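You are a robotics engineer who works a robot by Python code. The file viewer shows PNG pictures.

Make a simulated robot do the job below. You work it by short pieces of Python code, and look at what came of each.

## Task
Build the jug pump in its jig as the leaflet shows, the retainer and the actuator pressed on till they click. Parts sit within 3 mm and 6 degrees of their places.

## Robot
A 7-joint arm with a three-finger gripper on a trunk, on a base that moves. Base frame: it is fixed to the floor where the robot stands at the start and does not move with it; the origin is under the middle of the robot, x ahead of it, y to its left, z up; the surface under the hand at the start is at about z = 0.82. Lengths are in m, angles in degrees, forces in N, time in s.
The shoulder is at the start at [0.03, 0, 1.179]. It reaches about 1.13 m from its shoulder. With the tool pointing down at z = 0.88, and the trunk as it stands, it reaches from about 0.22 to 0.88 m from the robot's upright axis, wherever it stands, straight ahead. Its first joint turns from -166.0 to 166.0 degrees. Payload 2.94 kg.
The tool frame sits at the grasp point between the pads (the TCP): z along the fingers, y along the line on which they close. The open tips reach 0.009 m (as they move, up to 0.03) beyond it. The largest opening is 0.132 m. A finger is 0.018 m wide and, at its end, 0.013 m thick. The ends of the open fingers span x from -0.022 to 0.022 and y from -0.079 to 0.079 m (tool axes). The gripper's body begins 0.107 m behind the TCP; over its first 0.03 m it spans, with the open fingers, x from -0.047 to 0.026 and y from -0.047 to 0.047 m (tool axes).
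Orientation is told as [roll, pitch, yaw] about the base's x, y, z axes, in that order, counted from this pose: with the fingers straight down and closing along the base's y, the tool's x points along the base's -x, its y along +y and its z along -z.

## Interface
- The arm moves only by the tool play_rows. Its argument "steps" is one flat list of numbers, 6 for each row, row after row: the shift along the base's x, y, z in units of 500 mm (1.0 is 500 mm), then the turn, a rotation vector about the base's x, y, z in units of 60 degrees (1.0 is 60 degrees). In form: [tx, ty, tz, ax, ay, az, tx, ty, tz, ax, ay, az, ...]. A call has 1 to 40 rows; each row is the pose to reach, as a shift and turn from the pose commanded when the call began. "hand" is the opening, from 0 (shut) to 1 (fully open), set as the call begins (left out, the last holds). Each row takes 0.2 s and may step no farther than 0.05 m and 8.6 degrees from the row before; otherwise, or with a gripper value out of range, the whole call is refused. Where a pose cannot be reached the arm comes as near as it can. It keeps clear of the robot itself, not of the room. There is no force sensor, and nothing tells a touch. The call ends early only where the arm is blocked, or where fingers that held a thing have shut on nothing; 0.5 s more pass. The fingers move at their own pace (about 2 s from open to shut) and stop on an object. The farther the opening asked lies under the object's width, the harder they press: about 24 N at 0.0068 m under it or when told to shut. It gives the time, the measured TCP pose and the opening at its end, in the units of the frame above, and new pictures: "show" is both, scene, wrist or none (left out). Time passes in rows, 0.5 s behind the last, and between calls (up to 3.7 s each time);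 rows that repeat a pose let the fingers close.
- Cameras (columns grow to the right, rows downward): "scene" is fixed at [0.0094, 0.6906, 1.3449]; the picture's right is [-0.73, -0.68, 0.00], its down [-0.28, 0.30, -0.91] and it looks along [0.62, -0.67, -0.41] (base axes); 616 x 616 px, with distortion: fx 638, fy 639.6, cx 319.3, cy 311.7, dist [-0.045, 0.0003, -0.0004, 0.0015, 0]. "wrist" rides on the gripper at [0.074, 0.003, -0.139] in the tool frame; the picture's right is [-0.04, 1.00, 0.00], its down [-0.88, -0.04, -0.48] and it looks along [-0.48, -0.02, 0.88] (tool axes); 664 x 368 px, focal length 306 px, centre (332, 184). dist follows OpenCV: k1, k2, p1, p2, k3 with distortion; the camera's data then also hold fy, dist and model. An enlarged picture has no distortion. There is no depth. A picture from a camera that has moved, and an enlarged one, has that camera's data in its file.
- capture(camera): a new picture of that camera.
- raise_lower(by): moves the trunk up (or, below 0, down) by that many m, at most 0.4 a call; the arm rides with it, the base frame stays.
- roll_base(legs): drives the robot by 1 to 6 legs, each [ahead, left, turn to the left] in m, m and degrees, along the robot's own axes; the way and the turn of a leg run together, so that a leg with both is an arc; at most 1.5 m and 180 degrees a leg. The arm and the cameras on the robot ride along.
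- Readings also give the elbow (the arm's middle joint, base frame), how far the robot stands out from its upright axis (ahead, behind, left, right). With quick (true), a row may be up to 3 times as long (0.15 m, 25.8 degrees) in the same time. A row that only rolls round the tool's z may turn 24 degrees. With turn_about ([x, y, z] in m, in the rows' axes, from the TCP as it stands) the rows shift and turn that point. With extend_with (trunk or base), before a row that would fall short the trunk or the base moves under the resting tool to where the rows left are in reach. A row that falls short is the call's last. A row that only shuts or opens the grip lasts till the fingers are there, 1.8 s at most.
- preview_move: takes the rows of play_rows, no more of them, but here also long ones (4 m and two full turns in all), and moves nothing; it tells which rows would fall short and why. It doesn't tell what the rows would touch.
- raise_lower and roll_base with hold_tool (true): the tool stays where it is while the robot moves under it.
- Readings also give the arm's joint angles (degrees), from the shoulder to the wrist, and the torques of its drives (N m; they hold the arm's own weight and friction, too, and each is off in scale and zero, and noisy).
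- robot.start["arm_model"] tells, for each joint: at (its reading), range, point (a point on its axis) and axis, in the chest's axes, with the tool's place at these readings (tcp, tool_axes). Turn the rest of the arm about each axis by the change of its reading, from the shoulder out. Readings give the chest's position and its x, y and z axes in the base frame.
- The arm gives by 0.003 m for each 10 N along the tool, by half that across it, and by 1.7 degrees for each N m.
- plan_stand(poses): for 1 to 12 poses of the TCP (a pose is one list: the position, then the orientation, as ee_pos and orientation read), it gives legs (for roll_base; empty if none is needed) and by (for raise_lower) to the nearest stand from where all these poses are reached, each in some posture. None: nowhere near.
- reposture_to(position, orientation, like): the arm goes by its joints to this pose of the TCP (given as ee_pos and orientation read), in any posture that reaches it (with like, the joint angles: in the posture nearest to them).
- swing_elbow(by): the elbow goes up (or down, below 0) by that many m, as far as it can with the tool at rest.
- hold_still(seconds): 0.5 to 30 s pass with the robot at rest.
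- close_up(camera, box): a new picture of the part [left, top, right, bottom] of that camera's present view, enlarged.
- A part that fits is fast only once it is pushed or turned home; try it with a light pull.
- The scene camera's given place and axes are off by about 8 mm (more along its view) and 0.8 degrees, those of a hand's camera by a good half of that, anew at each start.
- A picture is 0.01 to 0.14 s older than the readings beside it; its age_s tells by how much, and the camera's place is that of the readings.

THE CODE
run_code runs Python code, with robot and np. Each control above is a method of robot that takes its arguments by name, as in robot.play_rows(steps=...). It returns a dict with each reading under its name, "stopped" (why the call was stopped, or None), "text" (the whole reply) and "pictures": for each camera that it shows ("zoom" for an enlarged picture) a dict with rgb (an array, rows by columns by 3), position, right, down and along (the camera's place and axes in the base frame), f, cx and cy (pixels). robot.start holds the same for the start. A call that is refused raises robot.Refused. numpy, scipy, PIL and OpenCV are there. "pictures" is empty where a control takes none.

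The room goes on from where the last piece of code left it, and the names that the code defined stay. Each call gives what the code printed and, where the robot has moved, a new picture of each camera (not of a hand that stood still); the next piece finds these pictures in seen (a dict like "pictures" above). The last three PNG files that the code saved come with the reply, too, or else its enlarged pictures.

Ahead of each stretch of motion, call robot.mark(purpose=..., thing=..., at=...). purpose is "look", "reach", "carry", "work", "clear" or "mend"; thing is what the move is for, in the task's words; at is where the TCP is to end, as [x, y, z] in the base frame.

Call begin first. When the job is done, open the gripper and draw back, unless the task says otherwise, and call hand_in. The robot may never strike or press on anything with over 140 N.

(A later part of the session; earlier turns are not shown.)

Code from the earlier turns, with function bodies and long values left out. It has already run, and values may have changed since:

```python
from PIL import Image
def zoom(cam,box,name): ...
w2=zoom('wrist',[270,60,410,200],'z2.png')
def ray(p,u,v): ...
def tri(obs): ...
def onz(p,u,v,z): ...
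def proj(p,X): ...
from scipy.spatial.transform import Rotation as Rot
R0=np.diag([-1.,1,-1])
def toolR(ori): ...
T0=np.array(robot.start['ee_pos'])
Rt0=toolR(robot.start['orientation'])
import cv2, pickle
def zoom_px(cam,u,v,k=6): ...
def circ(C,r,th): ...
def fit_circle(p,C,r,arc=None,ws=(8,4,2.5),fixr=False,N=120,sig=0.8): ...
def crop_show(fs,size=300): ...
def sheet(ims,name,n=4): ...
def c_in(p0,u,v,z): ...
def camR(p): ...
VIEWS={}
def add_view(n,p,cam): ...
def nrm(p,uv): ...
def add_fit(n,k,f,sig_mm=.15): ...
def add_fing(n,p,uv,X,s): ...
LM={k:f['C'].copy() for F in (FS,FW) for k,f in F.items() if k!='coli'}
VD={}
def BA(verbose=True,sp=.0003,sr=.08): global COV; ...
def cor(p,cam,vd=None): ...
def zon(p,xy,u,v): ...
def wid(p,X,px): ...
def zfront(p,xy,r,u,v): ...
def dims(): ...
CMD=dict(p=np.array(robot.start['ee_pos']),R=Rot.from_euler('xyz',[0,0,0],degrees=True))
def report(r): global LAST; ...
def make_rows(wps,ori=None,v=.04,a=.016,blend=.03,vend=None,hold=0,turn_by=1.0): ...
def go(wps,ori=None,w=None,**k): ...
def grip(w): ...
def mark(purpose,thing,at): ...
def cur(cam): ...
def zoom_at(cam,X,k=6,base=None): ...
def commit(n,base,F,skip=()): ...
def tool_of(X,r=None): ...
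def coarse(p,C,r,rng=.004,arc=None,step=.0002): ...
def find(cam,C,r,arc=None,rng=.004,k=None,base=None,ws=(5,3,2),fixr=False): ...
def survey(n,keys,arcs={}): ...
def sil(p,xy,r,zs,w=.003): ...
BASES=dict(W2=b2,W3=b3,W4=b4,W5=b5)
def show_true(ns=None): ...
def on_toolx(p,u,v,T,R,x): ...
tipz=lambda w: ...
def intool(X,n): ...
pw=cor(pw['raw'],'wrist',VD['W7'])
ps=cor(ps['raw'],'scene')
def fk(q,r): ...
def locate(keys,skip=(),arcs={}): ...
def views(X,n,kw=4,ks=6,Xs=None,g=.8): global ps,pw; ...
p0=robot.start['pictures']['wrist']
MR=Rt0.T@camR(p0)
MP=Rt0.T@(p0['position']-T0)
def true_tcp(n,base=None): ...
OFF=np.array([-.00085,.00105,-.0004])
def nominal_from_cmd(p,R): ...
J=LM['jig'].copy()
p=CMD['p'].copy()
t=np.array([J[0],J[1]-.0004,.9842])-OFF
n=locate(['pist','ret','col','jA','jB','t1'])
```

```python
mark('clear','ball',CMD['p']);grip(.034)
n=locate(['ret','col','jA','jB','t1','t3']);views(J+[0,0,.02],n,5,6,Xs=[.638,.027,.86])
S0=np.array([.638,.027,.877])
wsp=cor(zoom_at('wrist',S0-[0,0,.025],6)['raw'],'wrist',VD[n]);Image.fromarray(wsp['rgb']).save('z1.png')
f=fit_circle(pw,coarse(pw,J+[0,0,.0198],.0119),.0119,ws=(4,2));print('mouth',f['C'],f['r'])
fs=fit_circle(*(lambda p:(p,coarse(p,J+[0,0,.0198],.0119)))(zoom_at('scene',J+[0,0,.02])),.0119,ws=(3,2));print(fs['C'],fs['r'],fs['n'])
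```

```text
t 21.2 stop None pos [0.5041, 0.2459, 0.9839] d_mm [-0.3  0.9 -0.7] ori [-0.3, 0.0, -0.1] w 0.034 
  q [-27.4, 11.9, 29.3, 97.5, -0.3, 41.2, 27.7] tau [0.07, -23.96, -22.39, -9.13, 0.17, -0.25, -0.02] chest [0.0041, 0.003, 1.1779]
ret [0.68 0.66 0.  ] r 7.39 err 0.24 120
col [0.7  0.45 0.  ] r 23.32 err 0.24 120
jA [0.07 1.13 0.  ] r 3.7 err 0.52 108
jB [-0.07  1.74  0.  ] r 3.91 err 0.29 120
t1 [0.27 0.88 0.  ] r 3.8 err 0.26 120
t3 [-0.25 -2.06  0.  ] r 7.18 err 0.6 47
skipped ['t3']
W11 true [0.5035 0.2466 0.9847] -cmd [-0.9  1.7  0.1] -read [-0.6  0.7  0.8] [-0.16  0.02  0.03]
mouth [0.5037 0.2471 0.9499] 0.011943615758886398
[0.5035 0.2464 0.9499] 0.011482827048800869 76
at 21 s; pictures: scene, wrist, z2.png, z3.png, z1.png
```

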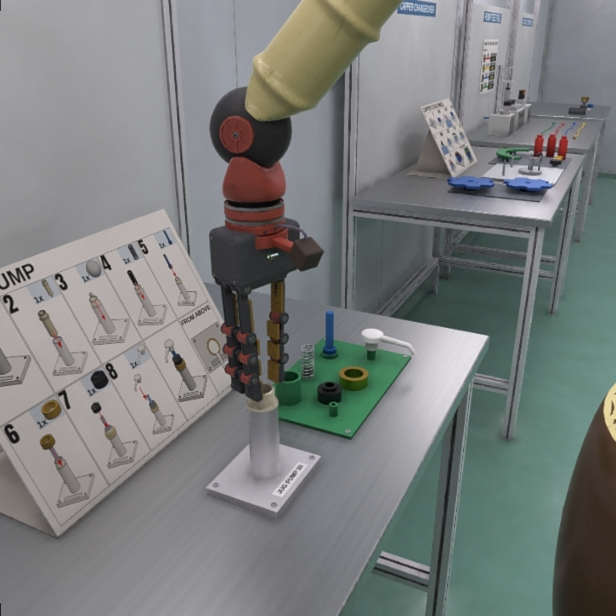

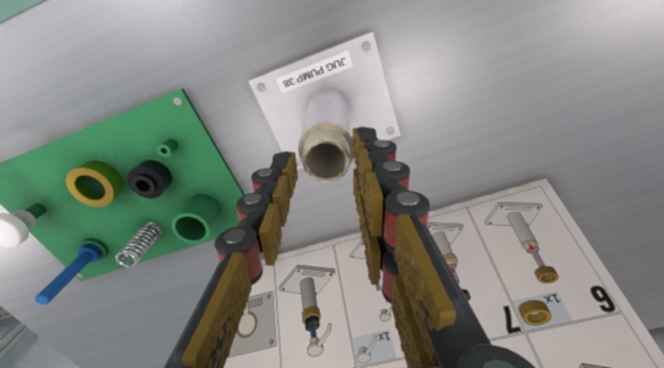

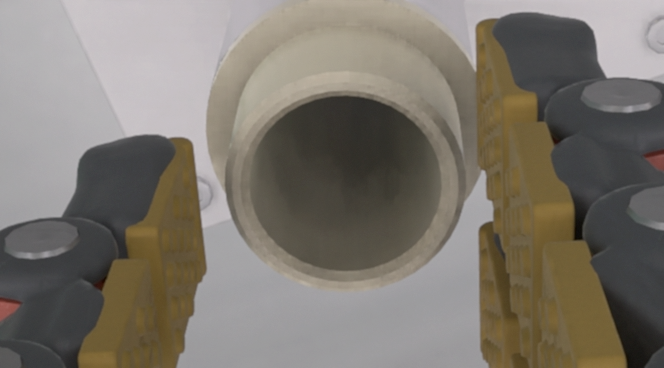

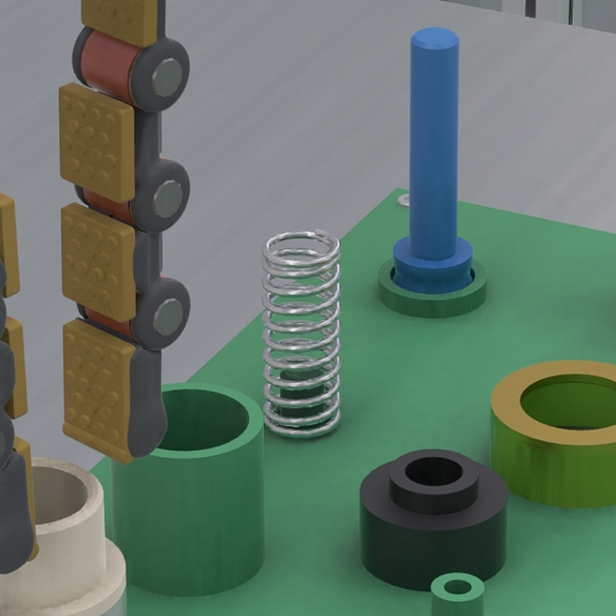

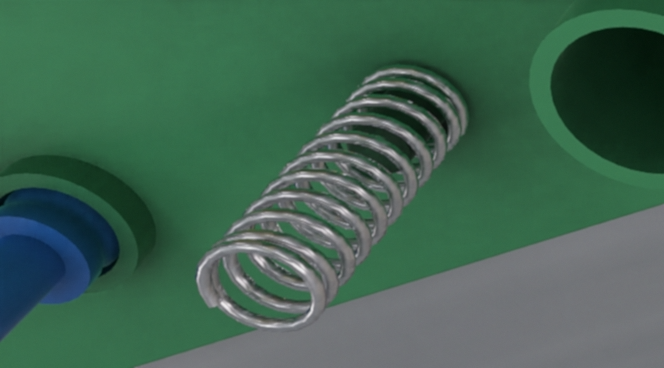

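```python
MOUTH=np.array([.5036,.2469,.9499])
SP,e=tri([(wsp,261,287),(ps,301.5,249),(cor(w2,'wrist',VD['W0']),236,319)]);print(SP,e)
p=CMD['p'].copy();t=np.array([SP[0],SP[1]-.0003,SP[2]+.001-.013+.030])-OFF
mark('reach','spring',t)
r=go([[p[0],p[1],1.0],[p[0]+.04,p[1]-.065,1.0],[t[0],t[1],.96],t],0,blend=[.012,.04,.035],a=.010)
n=locate(['pist','ret','col','t3','jD']);print(intool(SP,n));views(SP-[0,0,.01],n,5,6)
```

```text
[0.6394 0.0275 0.877 ] [0.5012958549985037, 0.3072430266597599, 0.594752588413746]
t 24.1 stop None pos [0.6394, 0.0244, 0.8938] d_mm [-0.9 -1.8 -1.6] ori [-0.2, 0.1, -0.1] w 0.034 
  q [-2.4, 27.5, 29.6, 84.2, -0.3, 38.4, 2.7] tau [0.38, -30.06, -23.23, -8.59, 0.17, -0.32, 0.02] chest [0.0069, 0.0005, 1.1773]
pist [-2.48  0.17  0.  ] r 6.94 err 0.25 117
ret [-2.04 -0.52  0.  ] r 7.4 err 0.22 115
col [-1.95 -0.25  0.  ] r 23.16 err 0.24 96
t3 [-2.34 -0.86  0.  ] r 3.77 err 0.41 110
jD [-0.74 -5.04  0.  ] r 7.73 err 0.36 11
skipped ['jD']
W12 true [0.6392 0.0264 0.8949] -cmd [-1.1  0.2 -0.5] -read [-0.2  2.   1.1] [-0.13  0.05  0.08]
[-0.0002  0.0012  0.0179]
at 24 s; pictures: scene, wrist, z1.png, z2.png, z3.png
```

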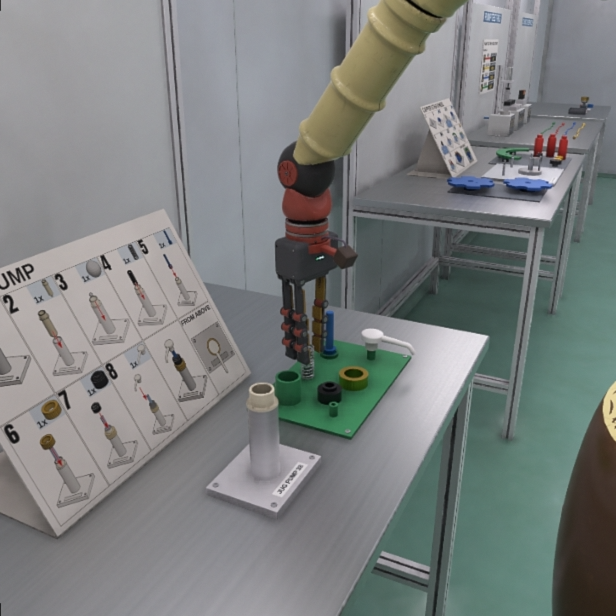

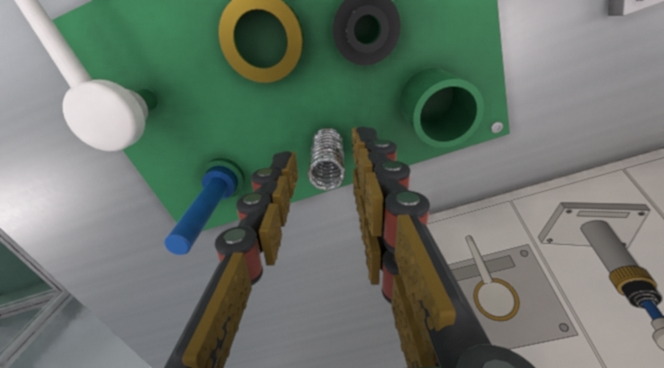

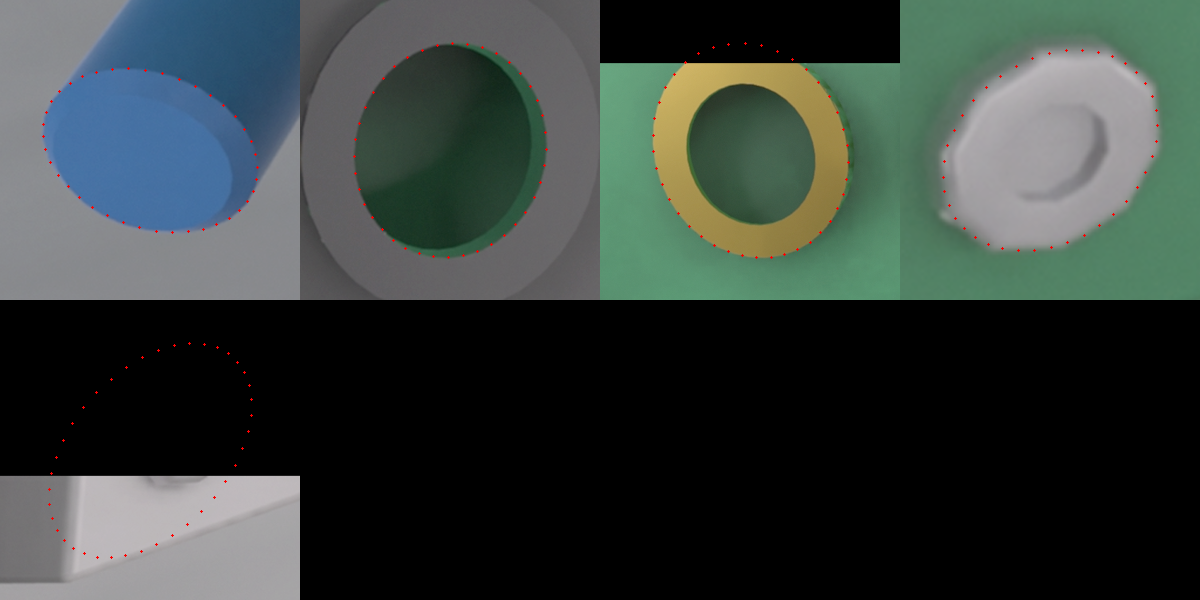

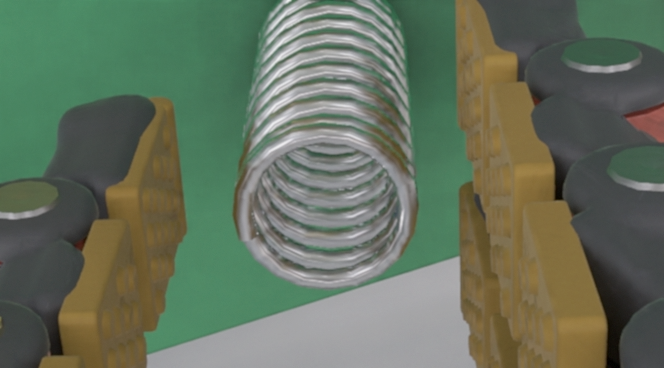

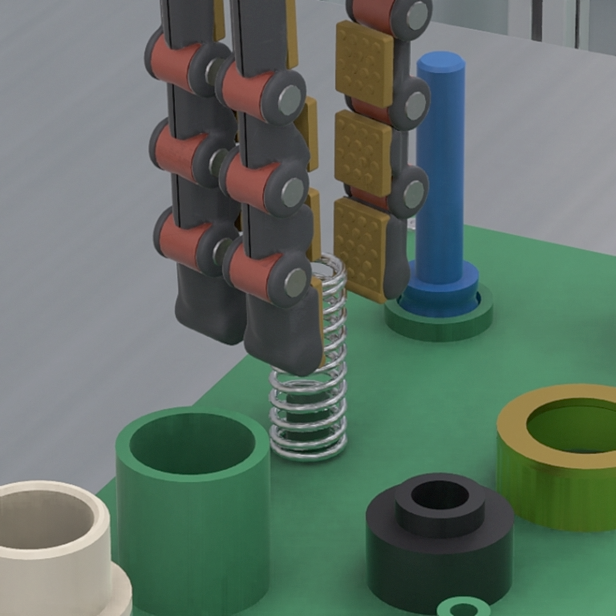

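```python
print(intool(onz(pw,326,209,SP[2]),n))
r=grip(.0158)
if r['grip_width']>.0175:
    p=CMD['p'].copy();t=np.array([MOUTH[0],MOUTH[1]-.0005,1.026])-OFF
    mark('carry','spring',[t[0],t[1],.984])
    r=go([[p[0],p[1],.97],[p[0]-.07,p[1]+.115,1.043],[t[0],t[1],1.043],t],0,blend=[.045,.05,.017],a=.010)
    n=locate(['pist','ret','col','jA','jB','t1']);views(MOUTH+[0,0,.025],n,4,6)
```

```text
[-0.0005  0.0009  0.0179]
t 25.5 stop None pos [0.6396, 0.0252, 0.8952] d_mm [-0.7 -1.  -0.2] ori [0.0, -0.2, -0.1] w 0.0204 
  q [-2.4, 27.4, 29.7, 84.4, -0.1, 38.0, 2.6] tau [-0.16, -27.73, -22.72, -8.26, 0.25, -0.07, 0.09] chest [0.0064, 0.0004, 1.1773]
t 28.6 stop None pos [0.504, 0.2448, 1.0252] d_mm [-0.5 -0.6 -1.2] ori [0.0, 0.0, -0.1] w 0.0204 
  q [-27.3, 8.9, 27.9, 97.1, -0.1, 45.8, 27.5] tau [-0.01, -23.44, -22.7, -10.12, 0.13, -0.18, 0.1] chest [0.0052, 0.003, 1.1775]
pist [-1.16  0.65  0.  ] r 6.93 err 0.25 102
ret [-0.91  0.34  0.  ] r 7.34 err 0.03 120
col [-0.93  0.48  0.  ] r 23.18 err 0.24 120
jA [-1.04  0.04  0.  ] r 3.67 err 0.37 103
jB [-1.2  -0.11  0.  ] r 3.69 err 0.5 115
t1 [-0.83  0.21  0.  ] r 3.77 err 0.25 120
W13 true [0.5036 0.2467 1.0257] -cmd [-0.8  1.3 -0.7] -read [-0.4  1.9  0.5] [ 0.03 -0.05 -0.  ]
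at 29 s; pictures: scene, wrist, z1.png, z2.png, z3.png
```

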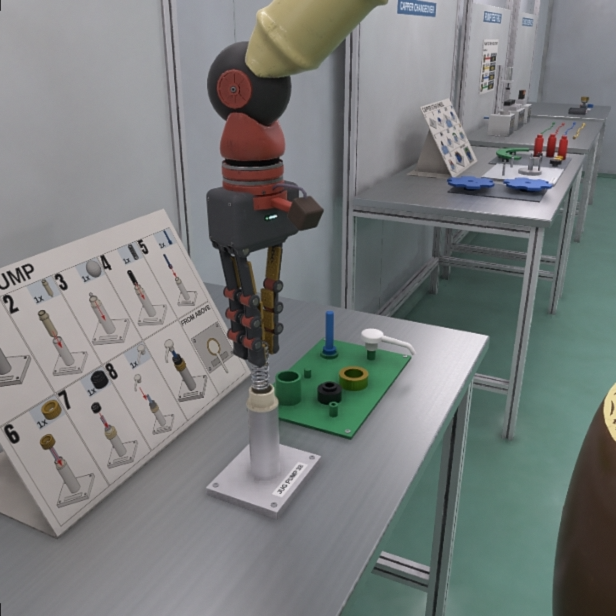

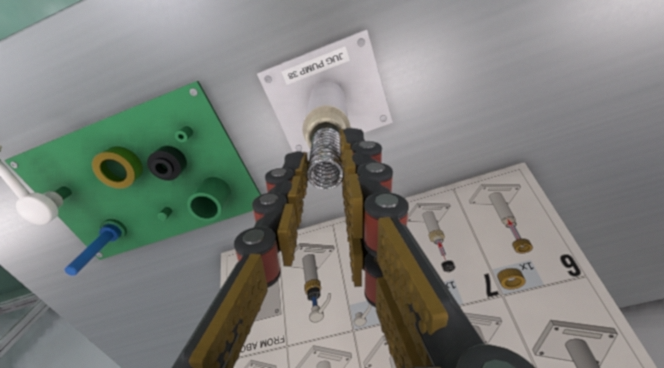

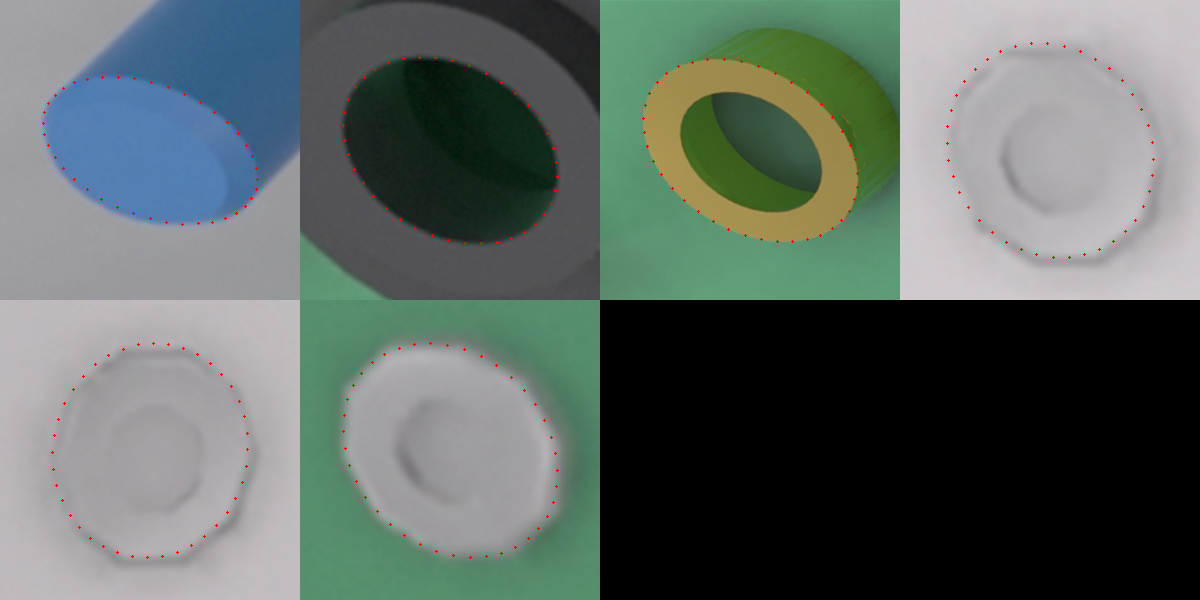

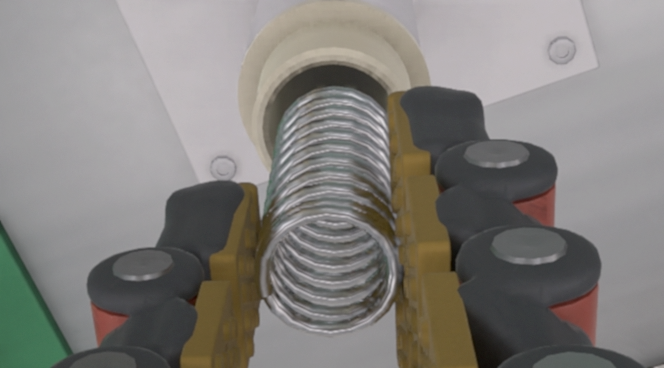

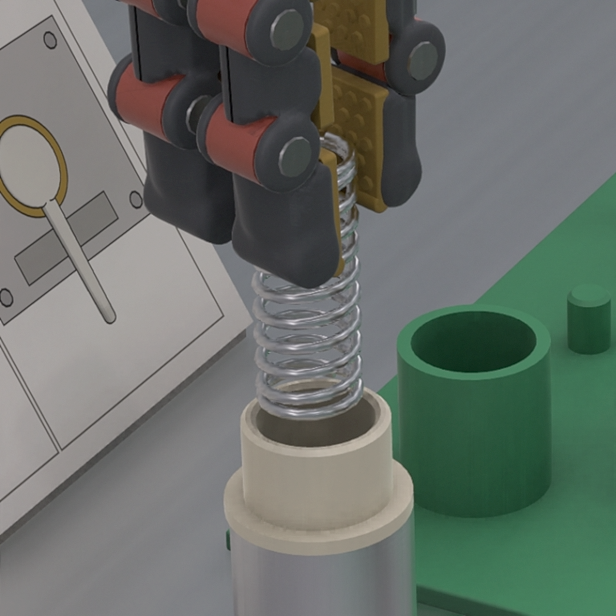

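```python
def overlay(p,cs,name,k=2,g=.8):
    im=cv2.resize((255*(p['rgb']/255.)**g).astype(np.uint8),None,fx=k,fy=k,interpolation=cv2.INTER_CUBIC)
    cols=[(255,0,0),(0,255,0),(255,0,255),(0,255,255),(255,255,0)]
    for i,(C,r_) in enumerate(cs):
        for q in proj(p,circ(C,r_,np.linspace(0,2*np.pi,48,endpoint=False))): cv2.circle(im,(int(q[0]*k),int(q[1]*k)),1,cols[i%5],-1)
    Image.fromarray(im).save(name)
views(MOUTH+[0,0,.01],n,8,12)
M=MOUTH
cs=[(M,.0119),([M[0],M[1],.9565],.0103)]
overlay(pw,cs,'z2.png');overlay(ps,cs,'z3.png',1.5)
print(sil(ps,M,.0149,[.944,.94]));print(sil(ps,M,.0103,np.arange(.957,.975,.0025),.002))
```

```text
(array([0.6588, 0.7523]), array([[ 0.944 , -0.03  , 15.05  , 65.6642],
       [ 0.94  , -0.06  , 15.08  , 51.3588]]))
(array([0.6588, 0.7523]), array([[ 0.957 ,  1.11  , 10.39  , 21.4789],
       [ 0.9595,  0.26  ,  9.2201, 41.3508],
       [ 0.962 ,  0.84  , 10.16  , 15.5175],
       [ 0.9645,  1.18  , 10.32  , 35.9885],
       [ 0.967 ,  0.03  ,  9.3501, 41.2468],
       [ 0.9695,  1.33  , 10.17  , 29.6316],
       [ 0.972 ,  0.06  ,  9.3601, 39.042 ],
       [ 0.9745,  1.37  , 10.71  , 23.917 ]]))
at 29 s; pictures: z2.png, z3.png
```

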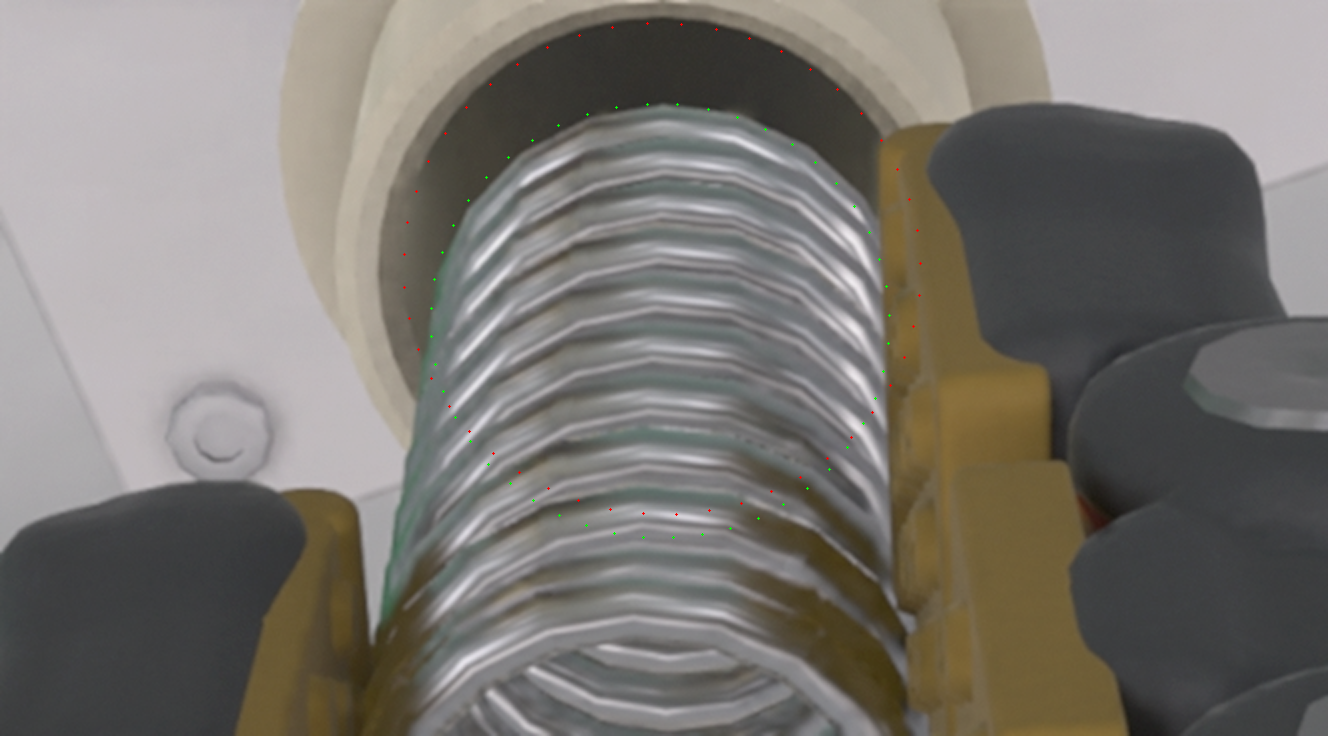

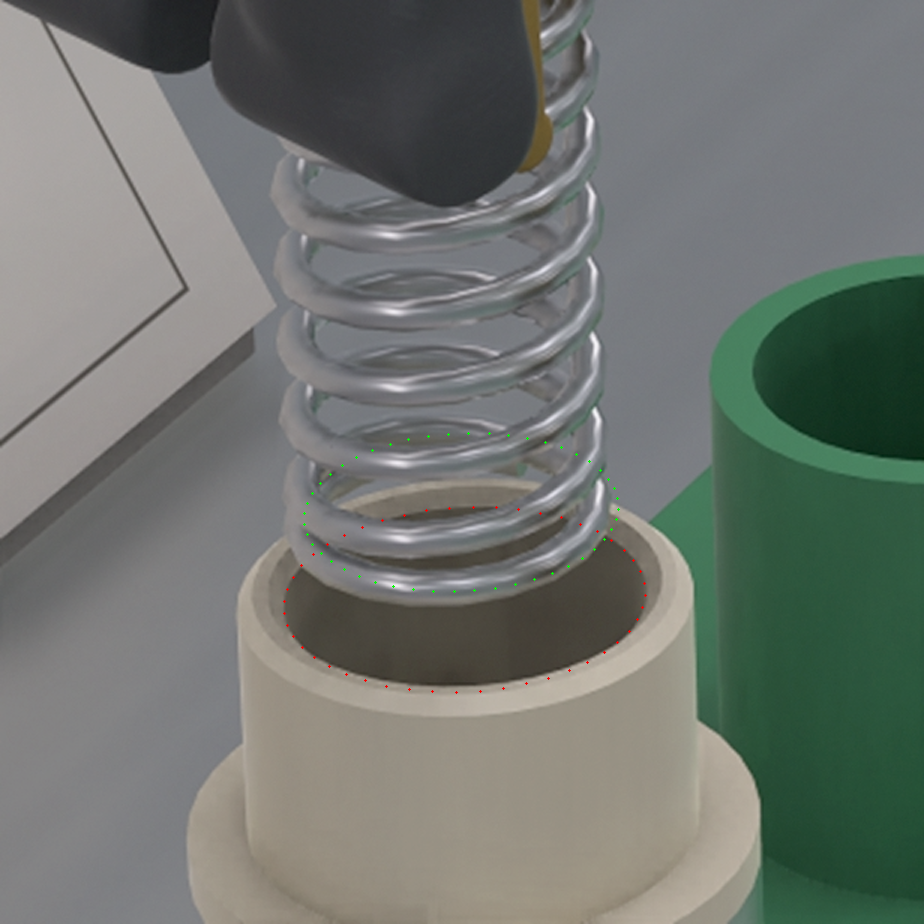

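```python
p=CMD['p']+[-.0007,-.0006,0]
r=go([p+[0,0,-.004],p+[0,0,-.0418]],0,v=.012,a=.005,blend=.003)
n=locate(['ret','col','jA','jB','t1']);views(MOUTH+[0,0,.005],n,5,8)
```

```text
t 30.1 stop None pos [0.5022, 0.2451, 0.9837] d_mm [-1.6  0.3 -0.9] ori [0.0, 0.0, -0.1] w 0.0204 
  q [-27.3, 11.2, 30.3, 97.2, -0.1, 41.0, 27.5] tau [0.11, -23.44, -22.44, -9.6, 0.26, -0.22, 0.02] chest [0.0054, 0.0032, 1.1775]
ret [-0.79 -0.58  0.  ] r 7.35 err 0.24 120
col [-0.79 -0.44  0.  ] r 23.18 err 0.24 120
jA [-0.51 -0.76  0.  ] r 3.9 err 0.45 105
jB [-0.71 -1.27  0.  ] r 3.68 err 0.43 108
t1 [-0.57 -0.77  0.  ] r 3.77 err 0.26 120
W14 true [0.5023 0.2455 0.9838] -cmd [-1.4  0.7 -0.8] -read [0.1 0.4 0.1] [-0.01 -0.    0.  ]
at 30 s; pictures: scene, wrist, z1.png, z2.png, z3.png
```

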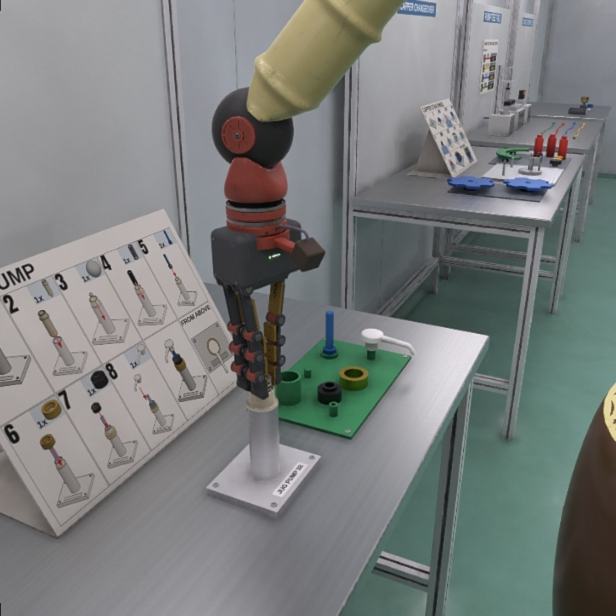

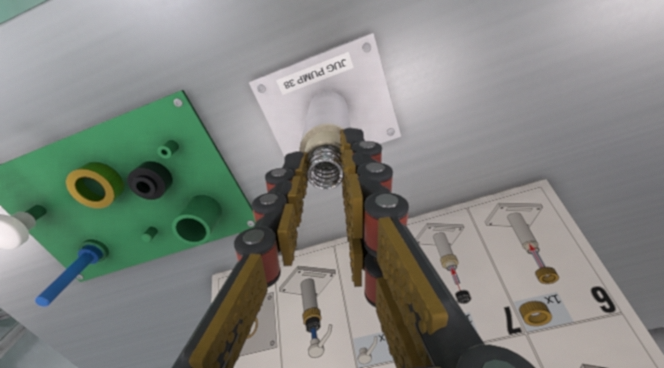

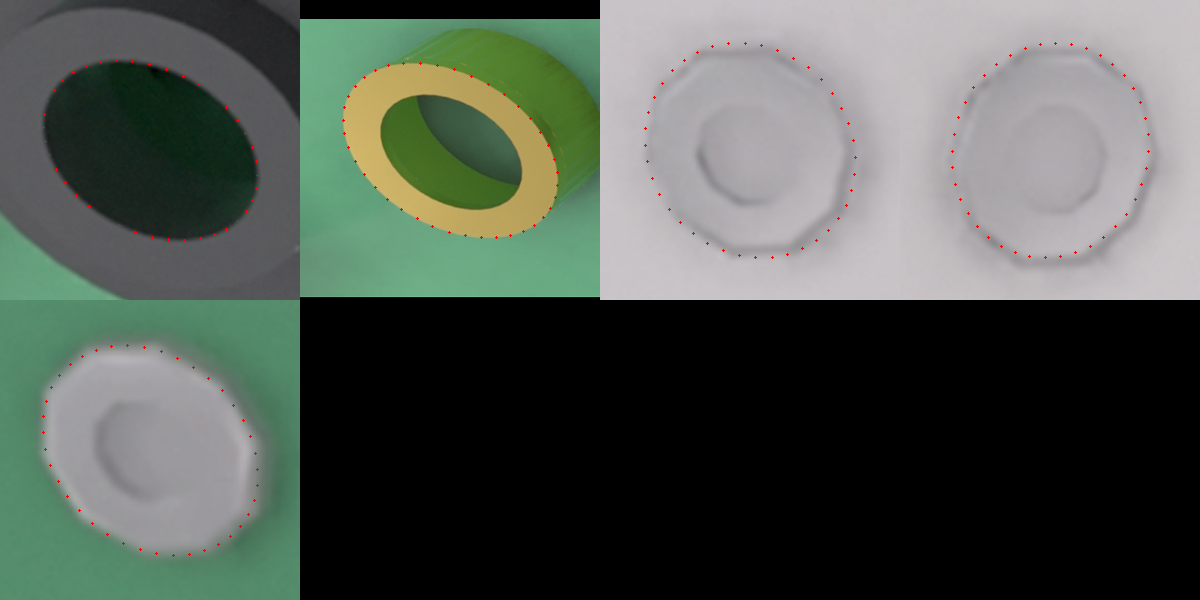

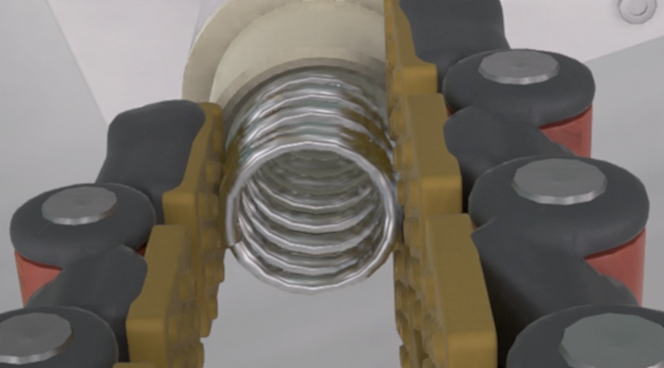

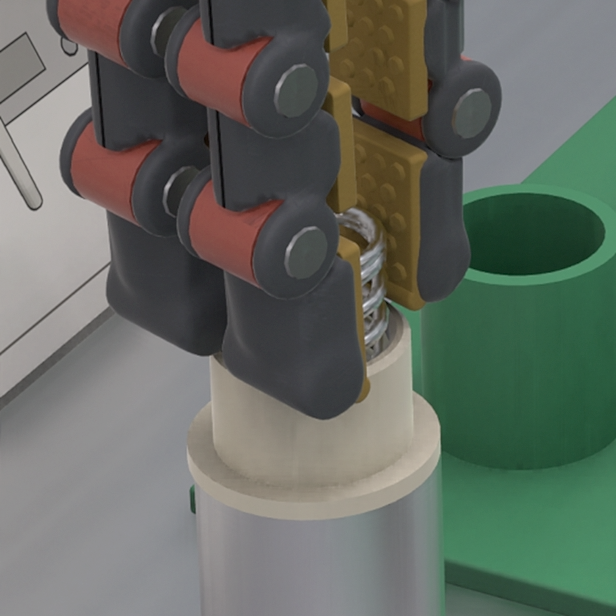

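```python
mark('clear','spring',CMD['p']);grip(.030)
n=locate(['ret','col','jA','jB','t1']);views(MOUTH,n,6,6,Xs=LM['pist']-[0,0,.04],g=.6)
overlay(pw,[(MOUTH,.0119),(MOUTH-[0,0,.03],.0103),(MOUTH-[0,0,.04],.0103)],'z2.png',g=.6)
print(LM['pist'],sil(ps,LM['pist'],.0069,np.arange(.85,.90,.01)))
```

```text
t 31.1 stop None pos [0.5026, 0.2455, 0.9842] d_mm [-1.1  0.7 -0.4] ori [-0.1, 0.1, -0.1] w 0.0293 
  q [-27.3, 11.3, 30.2, 97.1, -0.1, 41.2, 27.6] tau [0.66, -23.28, -22.13, -9.24, 0.17, -0.23, -0.02] chest [0.0053, 0.0031, 1.1775]
ret [-0.54  0.55  0.  ] r 7.35 err 0.02 120
col [-0.4   0.52  0.  ] r 23.22 err 0.24 120
jA [-0.71  0.19  0.  ] r 3.69 err 0.49 112
jB [-1.03  0.15  0.  ] r 3.66 err 0.37 111
t1 [-0.55  0.34  0.  ] r 3.76 err 0.32 120
W15 true [0.5026 0.2461 0.984 ] -cmd [-1.1  1.3 -0.6] -read [ 0.   0.6 -0.2] [-0.12  0.05 -0.01]
[ 0.6652 -0.054   0.9042] (array([0.7448, 0.6673]), array([[ 0.85  , -0.1   ,  6.8   , 19.7404],
       [ 0.86  ,  0.04  ,  6.9   , 41.0381],
       [ 0.87  ,  0.06  ,  6.82  , 38.347 ],
       [ 0.88  ,  0.08  ,  6.86  , 37.1695],
       [ 0.89  ,  0.11  ,  6.79  , 32.0909],
       [ 0.9   ,  0.16  ,  6.82  , 34.5574]]))
at 31 s; pictures: scene, wrist, z1.png, z3.png, z2.png
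```

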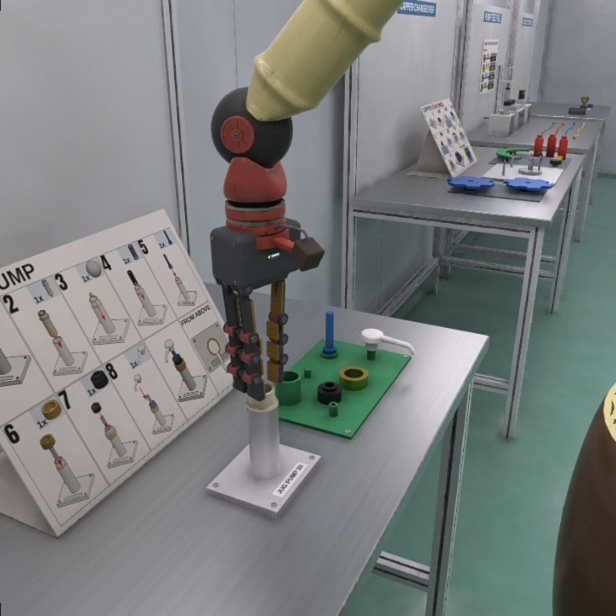

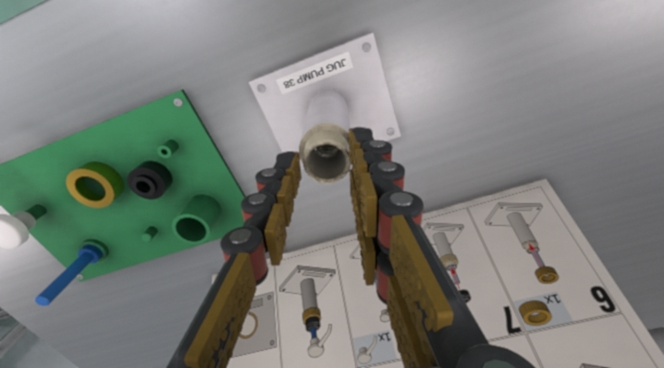

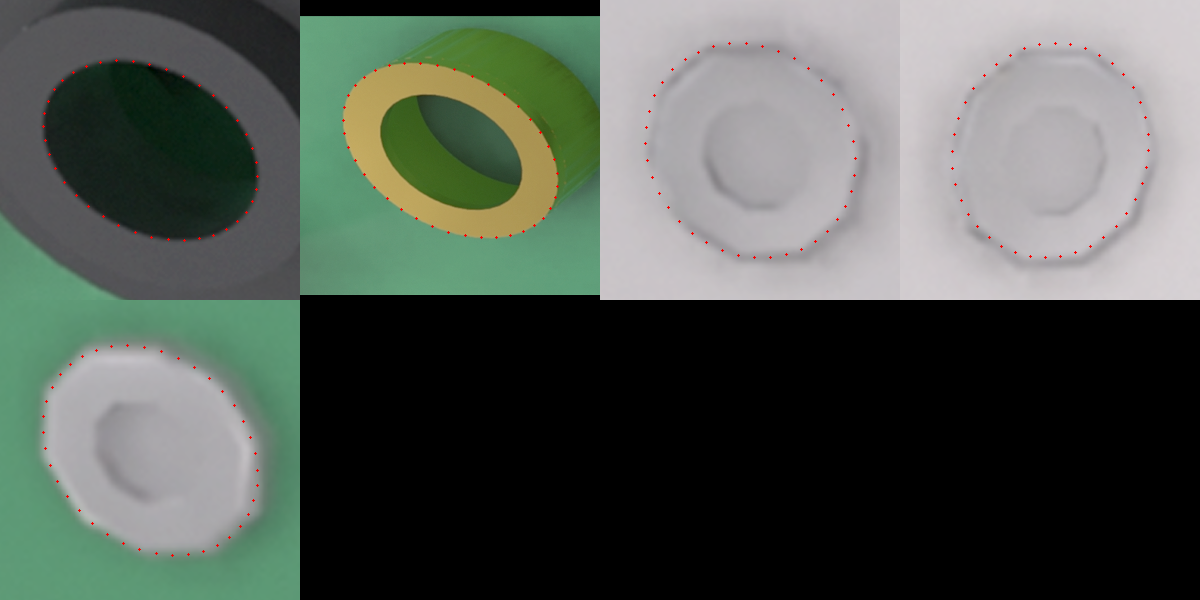

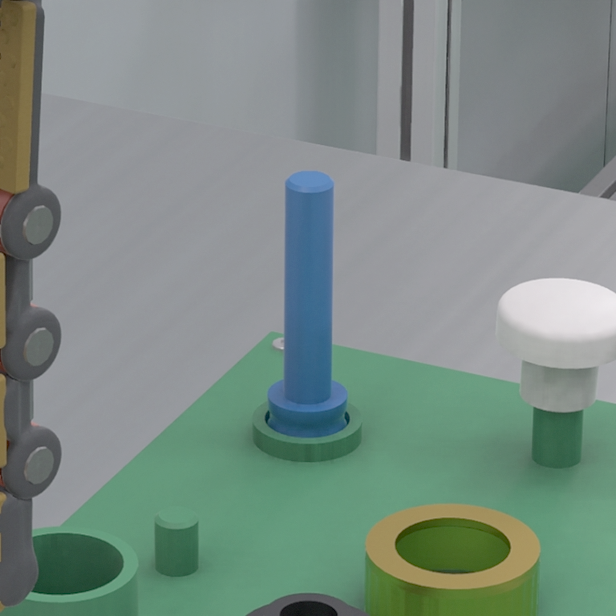

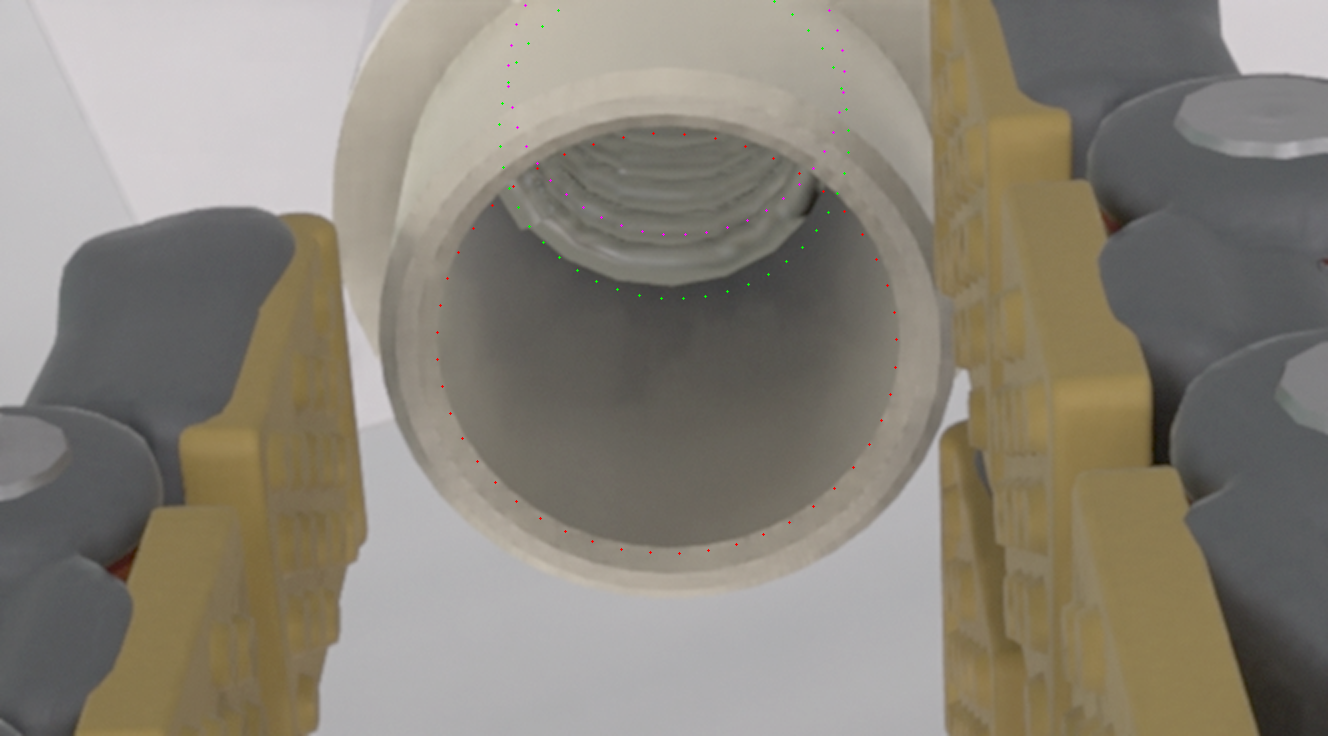

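```python
P=LM['pist'].copy()
p=CMD['p'].copy();t=np.array([P[0],P[1]-.0005,.9145])-np.array([-.001,.0003,-.0005])
mark('reach','piston',t)
r=go([[p[0],p[1],1.0],[p[0]+.04,p[1]-.075,1.0],[t[0],t[1],.98],t],0,blend=[.012,.04,.035],a=.010)
n=locate(['pist','ret','col','t3']);print(intool(LM['pist'],n));views(P-[0,0,.005],n,5,6,Xs=P-[0,0,.03])
```

```text
t 34.5 stop None pos [0.6644, -0.0562, 0.9147] d_mm [-1.8 -1.4 -0.3] ori [0.0, 0.1, -0.1] w 0.0293 
  q [5.0, 29.2, 27.9, 79.8, -0.1, 42.8, -4.8] tau [-0.58, -30.99, -24.13, -9.08, 0.11, -0.27, 0.08] chest [0.0077, 0.0004, 1.1773]
pist [-0.62  0.07  0.  ] r 6.99 err 0.25 119
numpy/_core/fromnumeric.py:3860: RuntimeWarning: Mean of empty slice.
  return _methods._mean(a, axis=axis, dtype=dtype,
numpy/_core/_methods.py:144: RuntimeWarning: invalid value encountered in scalar divide
  ret = ret.dtype.type(ret / rcount)
ret [-4. -4.  0.] r 7.3 err nan 0
col [-0.9  0.2  0. ] r 23.33 err 0.18 42
t3 [-0.76  0.55  0.  ] r 3.82 err 0.46 103
skipped ['ret', 'col']
W16 true [ 0.6653 -0.0544  0.9147] -cmd [-0.9  0.4 -0.3] -read [ 0.9  1.8 -0. ] [0.02 0.05 0.04]
[0.0003 0.0004 0.0104]
at 34 s; pictures: scene, wrist, z1.png, z2.png, z3.png
```

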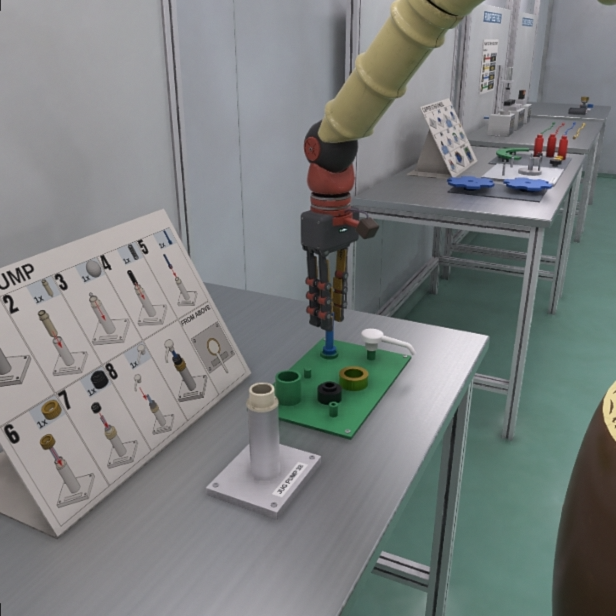

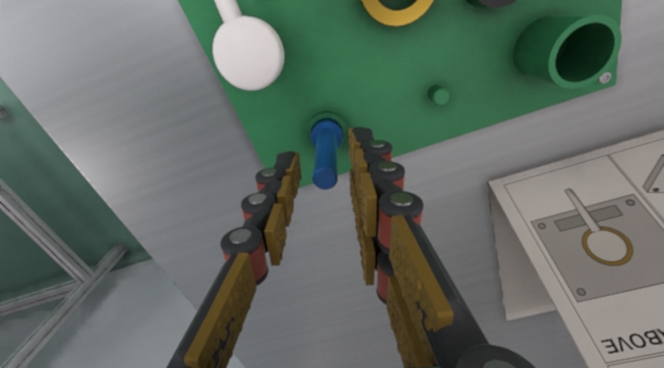

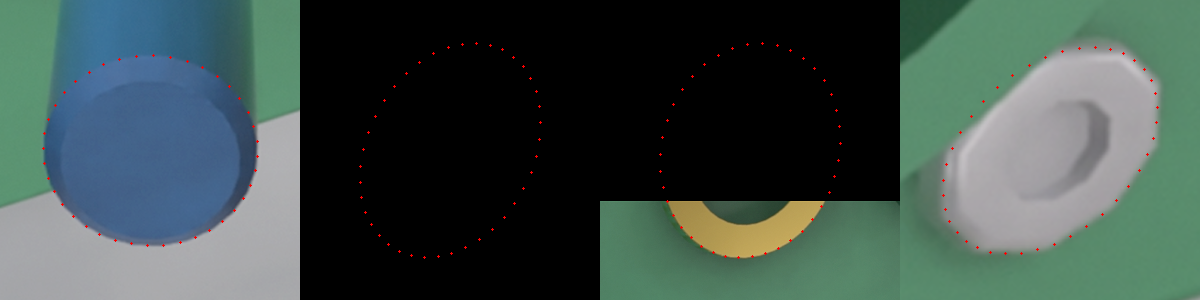

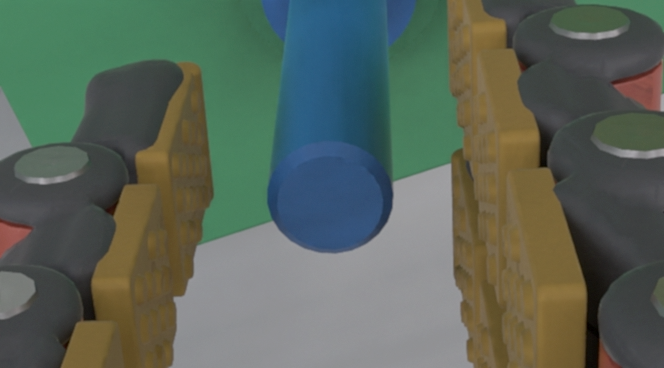

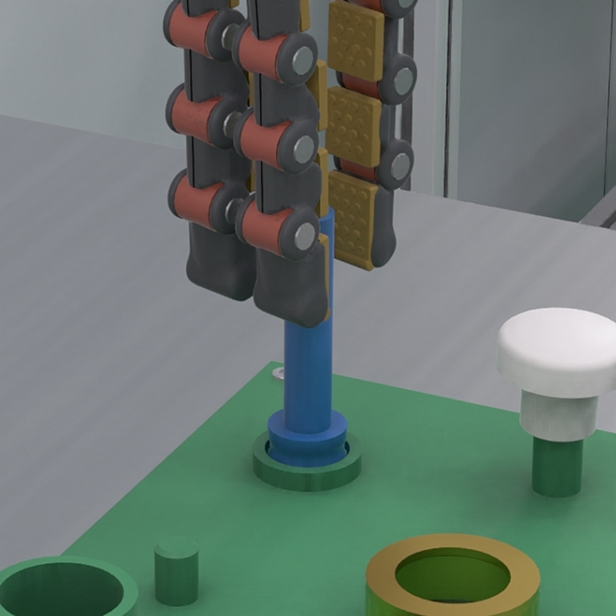

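```python
r=grip(.006)
if r['grip_width']>.009:
    p=CMD['p'].copy();t=np.array([MOUTH[0]-.0002,MOUTH[1]-.0008,1.048])-OFF
    mark('carry','piston',[t[0],t[1],1.0])
    r=go([[p[0],p[1],.99],[p[0]-.09,p[1]+.17,1.066],[t[0],t[1],1.066],t],0,blend=[.05,.06,.018],a=.010)
    n=locate(['ret','col','jA','jB','t1']);views(MOUTH+[0,0,.015],n,6,8)
```

```text
t 35.4 stop None pos [0.6672, -0.0559, 0.913] d_mm [ 1.  -1.1 -2. ] ori [-0.1, 0.1, -0.1] w 0.013 
  q [5.0, 29.4, 27.9, 79.7, -0.2, 42.9, -4.8] tau [-0.51, -30.44, -24.75, -9.51, 0.18, -0.16, 0.03] chest [0.0077, 0.0005, 1.1773]
t 38.9 stop None pos [0.5039, 0.2446, 1.0477] d_mm [-0.4 -0.5 -0.7] ori [0.1, -0.1, -0.2] w 0.0128 
  q [-27.3, 7.1, 27.7, 96.6, 0.1, 48.3, 27.4] tau [0.45, -22.39, -22.13, -10.48, 0.14, -0.14, -0.05] chest [0.0051, 0.0022, 1.1774]
ret [1.71 0.09 0.  ] r 7.36 err 0.02 120
col [1.81 0.04 0.  ] r 23.26 err 0.23 120
jA [1.33 0.08 0.  ] r 3.73 err 0.48 106
jB [0.96 0.21 0.  ] r 3.68 err 0.48 110
t1 [1.49 0.1  0.  ] r 3.76 err 0.26 120
W17 true [0.5033 0.2463 1.0484] -cmd [-1.   1.2 -0. ] -read [-0.6  1.7  0.7] [ 0.19 -0.08 -0.03]
at 39 s; pictures: scene, wrist, z1.png, z2.png, z3.png
```

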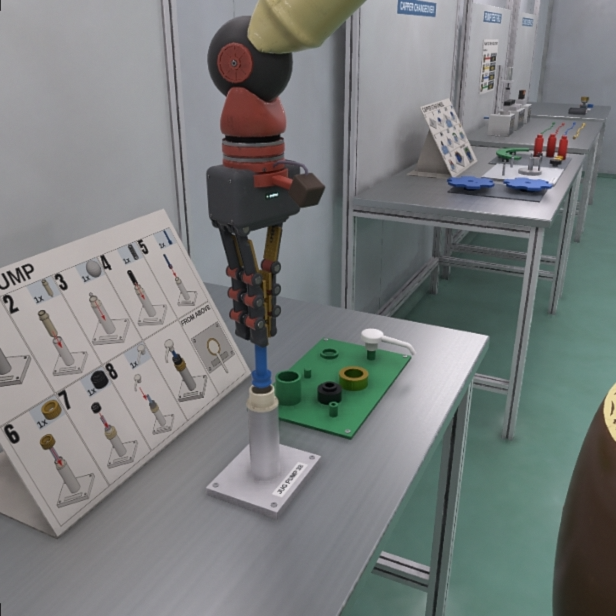

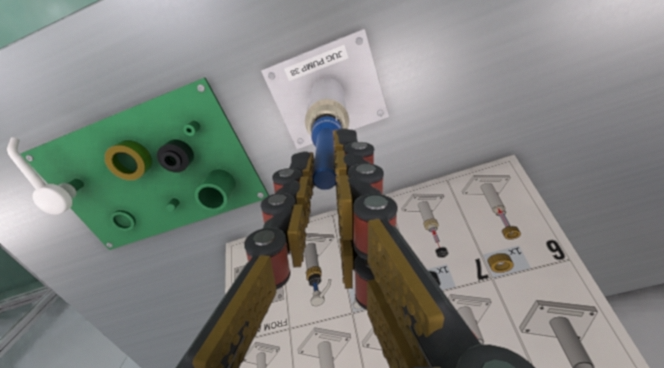

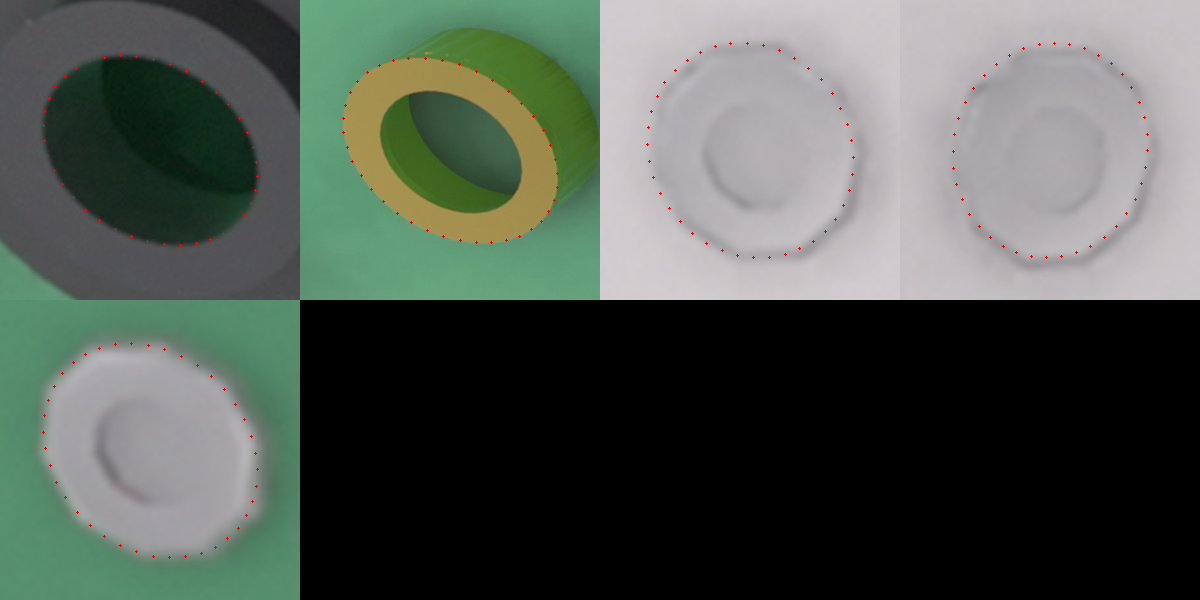

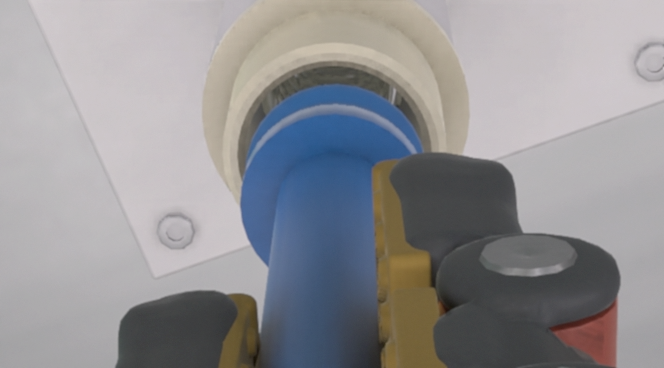

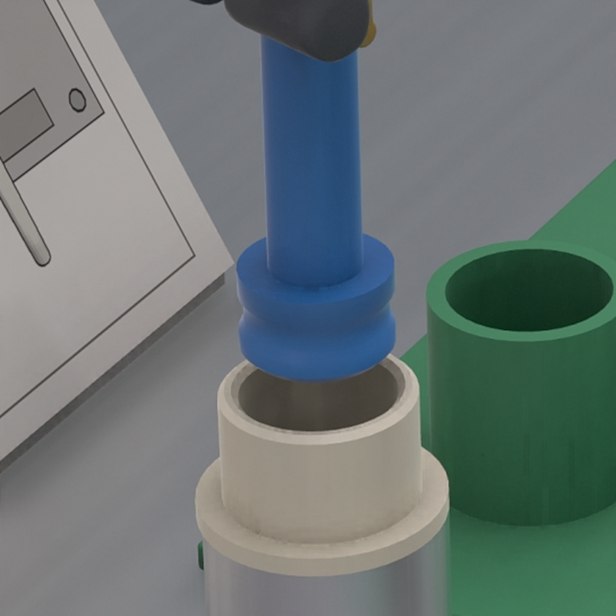

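```python
M=MOUTH
print(sil(ps,M,.0149,[.944,.94])[1]);print(sil(ps,M,.0116,[.961,.9685,.97],.002)[1]);print(sil(ps,M,.007,[.98,.99,1.0],.002)[1])
print('head top z',zon(ps,M,315,273),'bottom',zfront(ps,M,.010,318,382))
def fw(p,C,r_,arc=None,rng=.003,ws=(4,2,2),fixr=False): return fit_circle(p,coarse(p,np.array(C,float),r_,rng,arc),r_,arc=arc,ws=ws,fixr=fixr)
zt=zon(ps,M,315,273)
f1=fw(pw,[M[0],M[1],zt],.0116,arc=[(-60,130)],rng=.001);f2=fw(pw,[M[0],M[1],.9505],.013,arc=[(-70,90)],rng=.0006);f3=fw(pw,[M[0],M[1],.9333],.0189,arc=[(-100,100)],rng=.001)
for f in (f1,f2,f3): print((f['C']-M)*1000,f['r'],f['err'],f['n'])
overlay(pw,[(f['C'],f['r']) for f in (f1,f2,f3)],'z2.png')
```

```text
[[ 0.944  -0.28   15.08   55.2028]
 [ 0.94   -0.3    15.1199 46.2577]]
[[ 0.961  -0.48   11.56   27.0467]
 [ 0.9685 -0.69   11.39   40.3068]
 [ 0.97   -0.64   11.48   44.9744]]
[[ 0.98   -0.66    6.88   42.5297]
 [ 0.99   -0.73    6.89   41.5209]
 [ 1.     -0.78    6.86   42.8039]]
head top z 0.9702377362150438 bottom 0.9575445529517792
[-0.3039  0.1499 20.3377] 0.011691275313561922 0.23945361063484102 60
[-0.1166 -0.002   0.6   ] 0.012971391305087175 0.020989724080636426 53
[ -0.4554   0.0483 -16.6   ] 0.01895407446239088 0.2563915648383991 42
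at 39 s; pictures: z2.png
```

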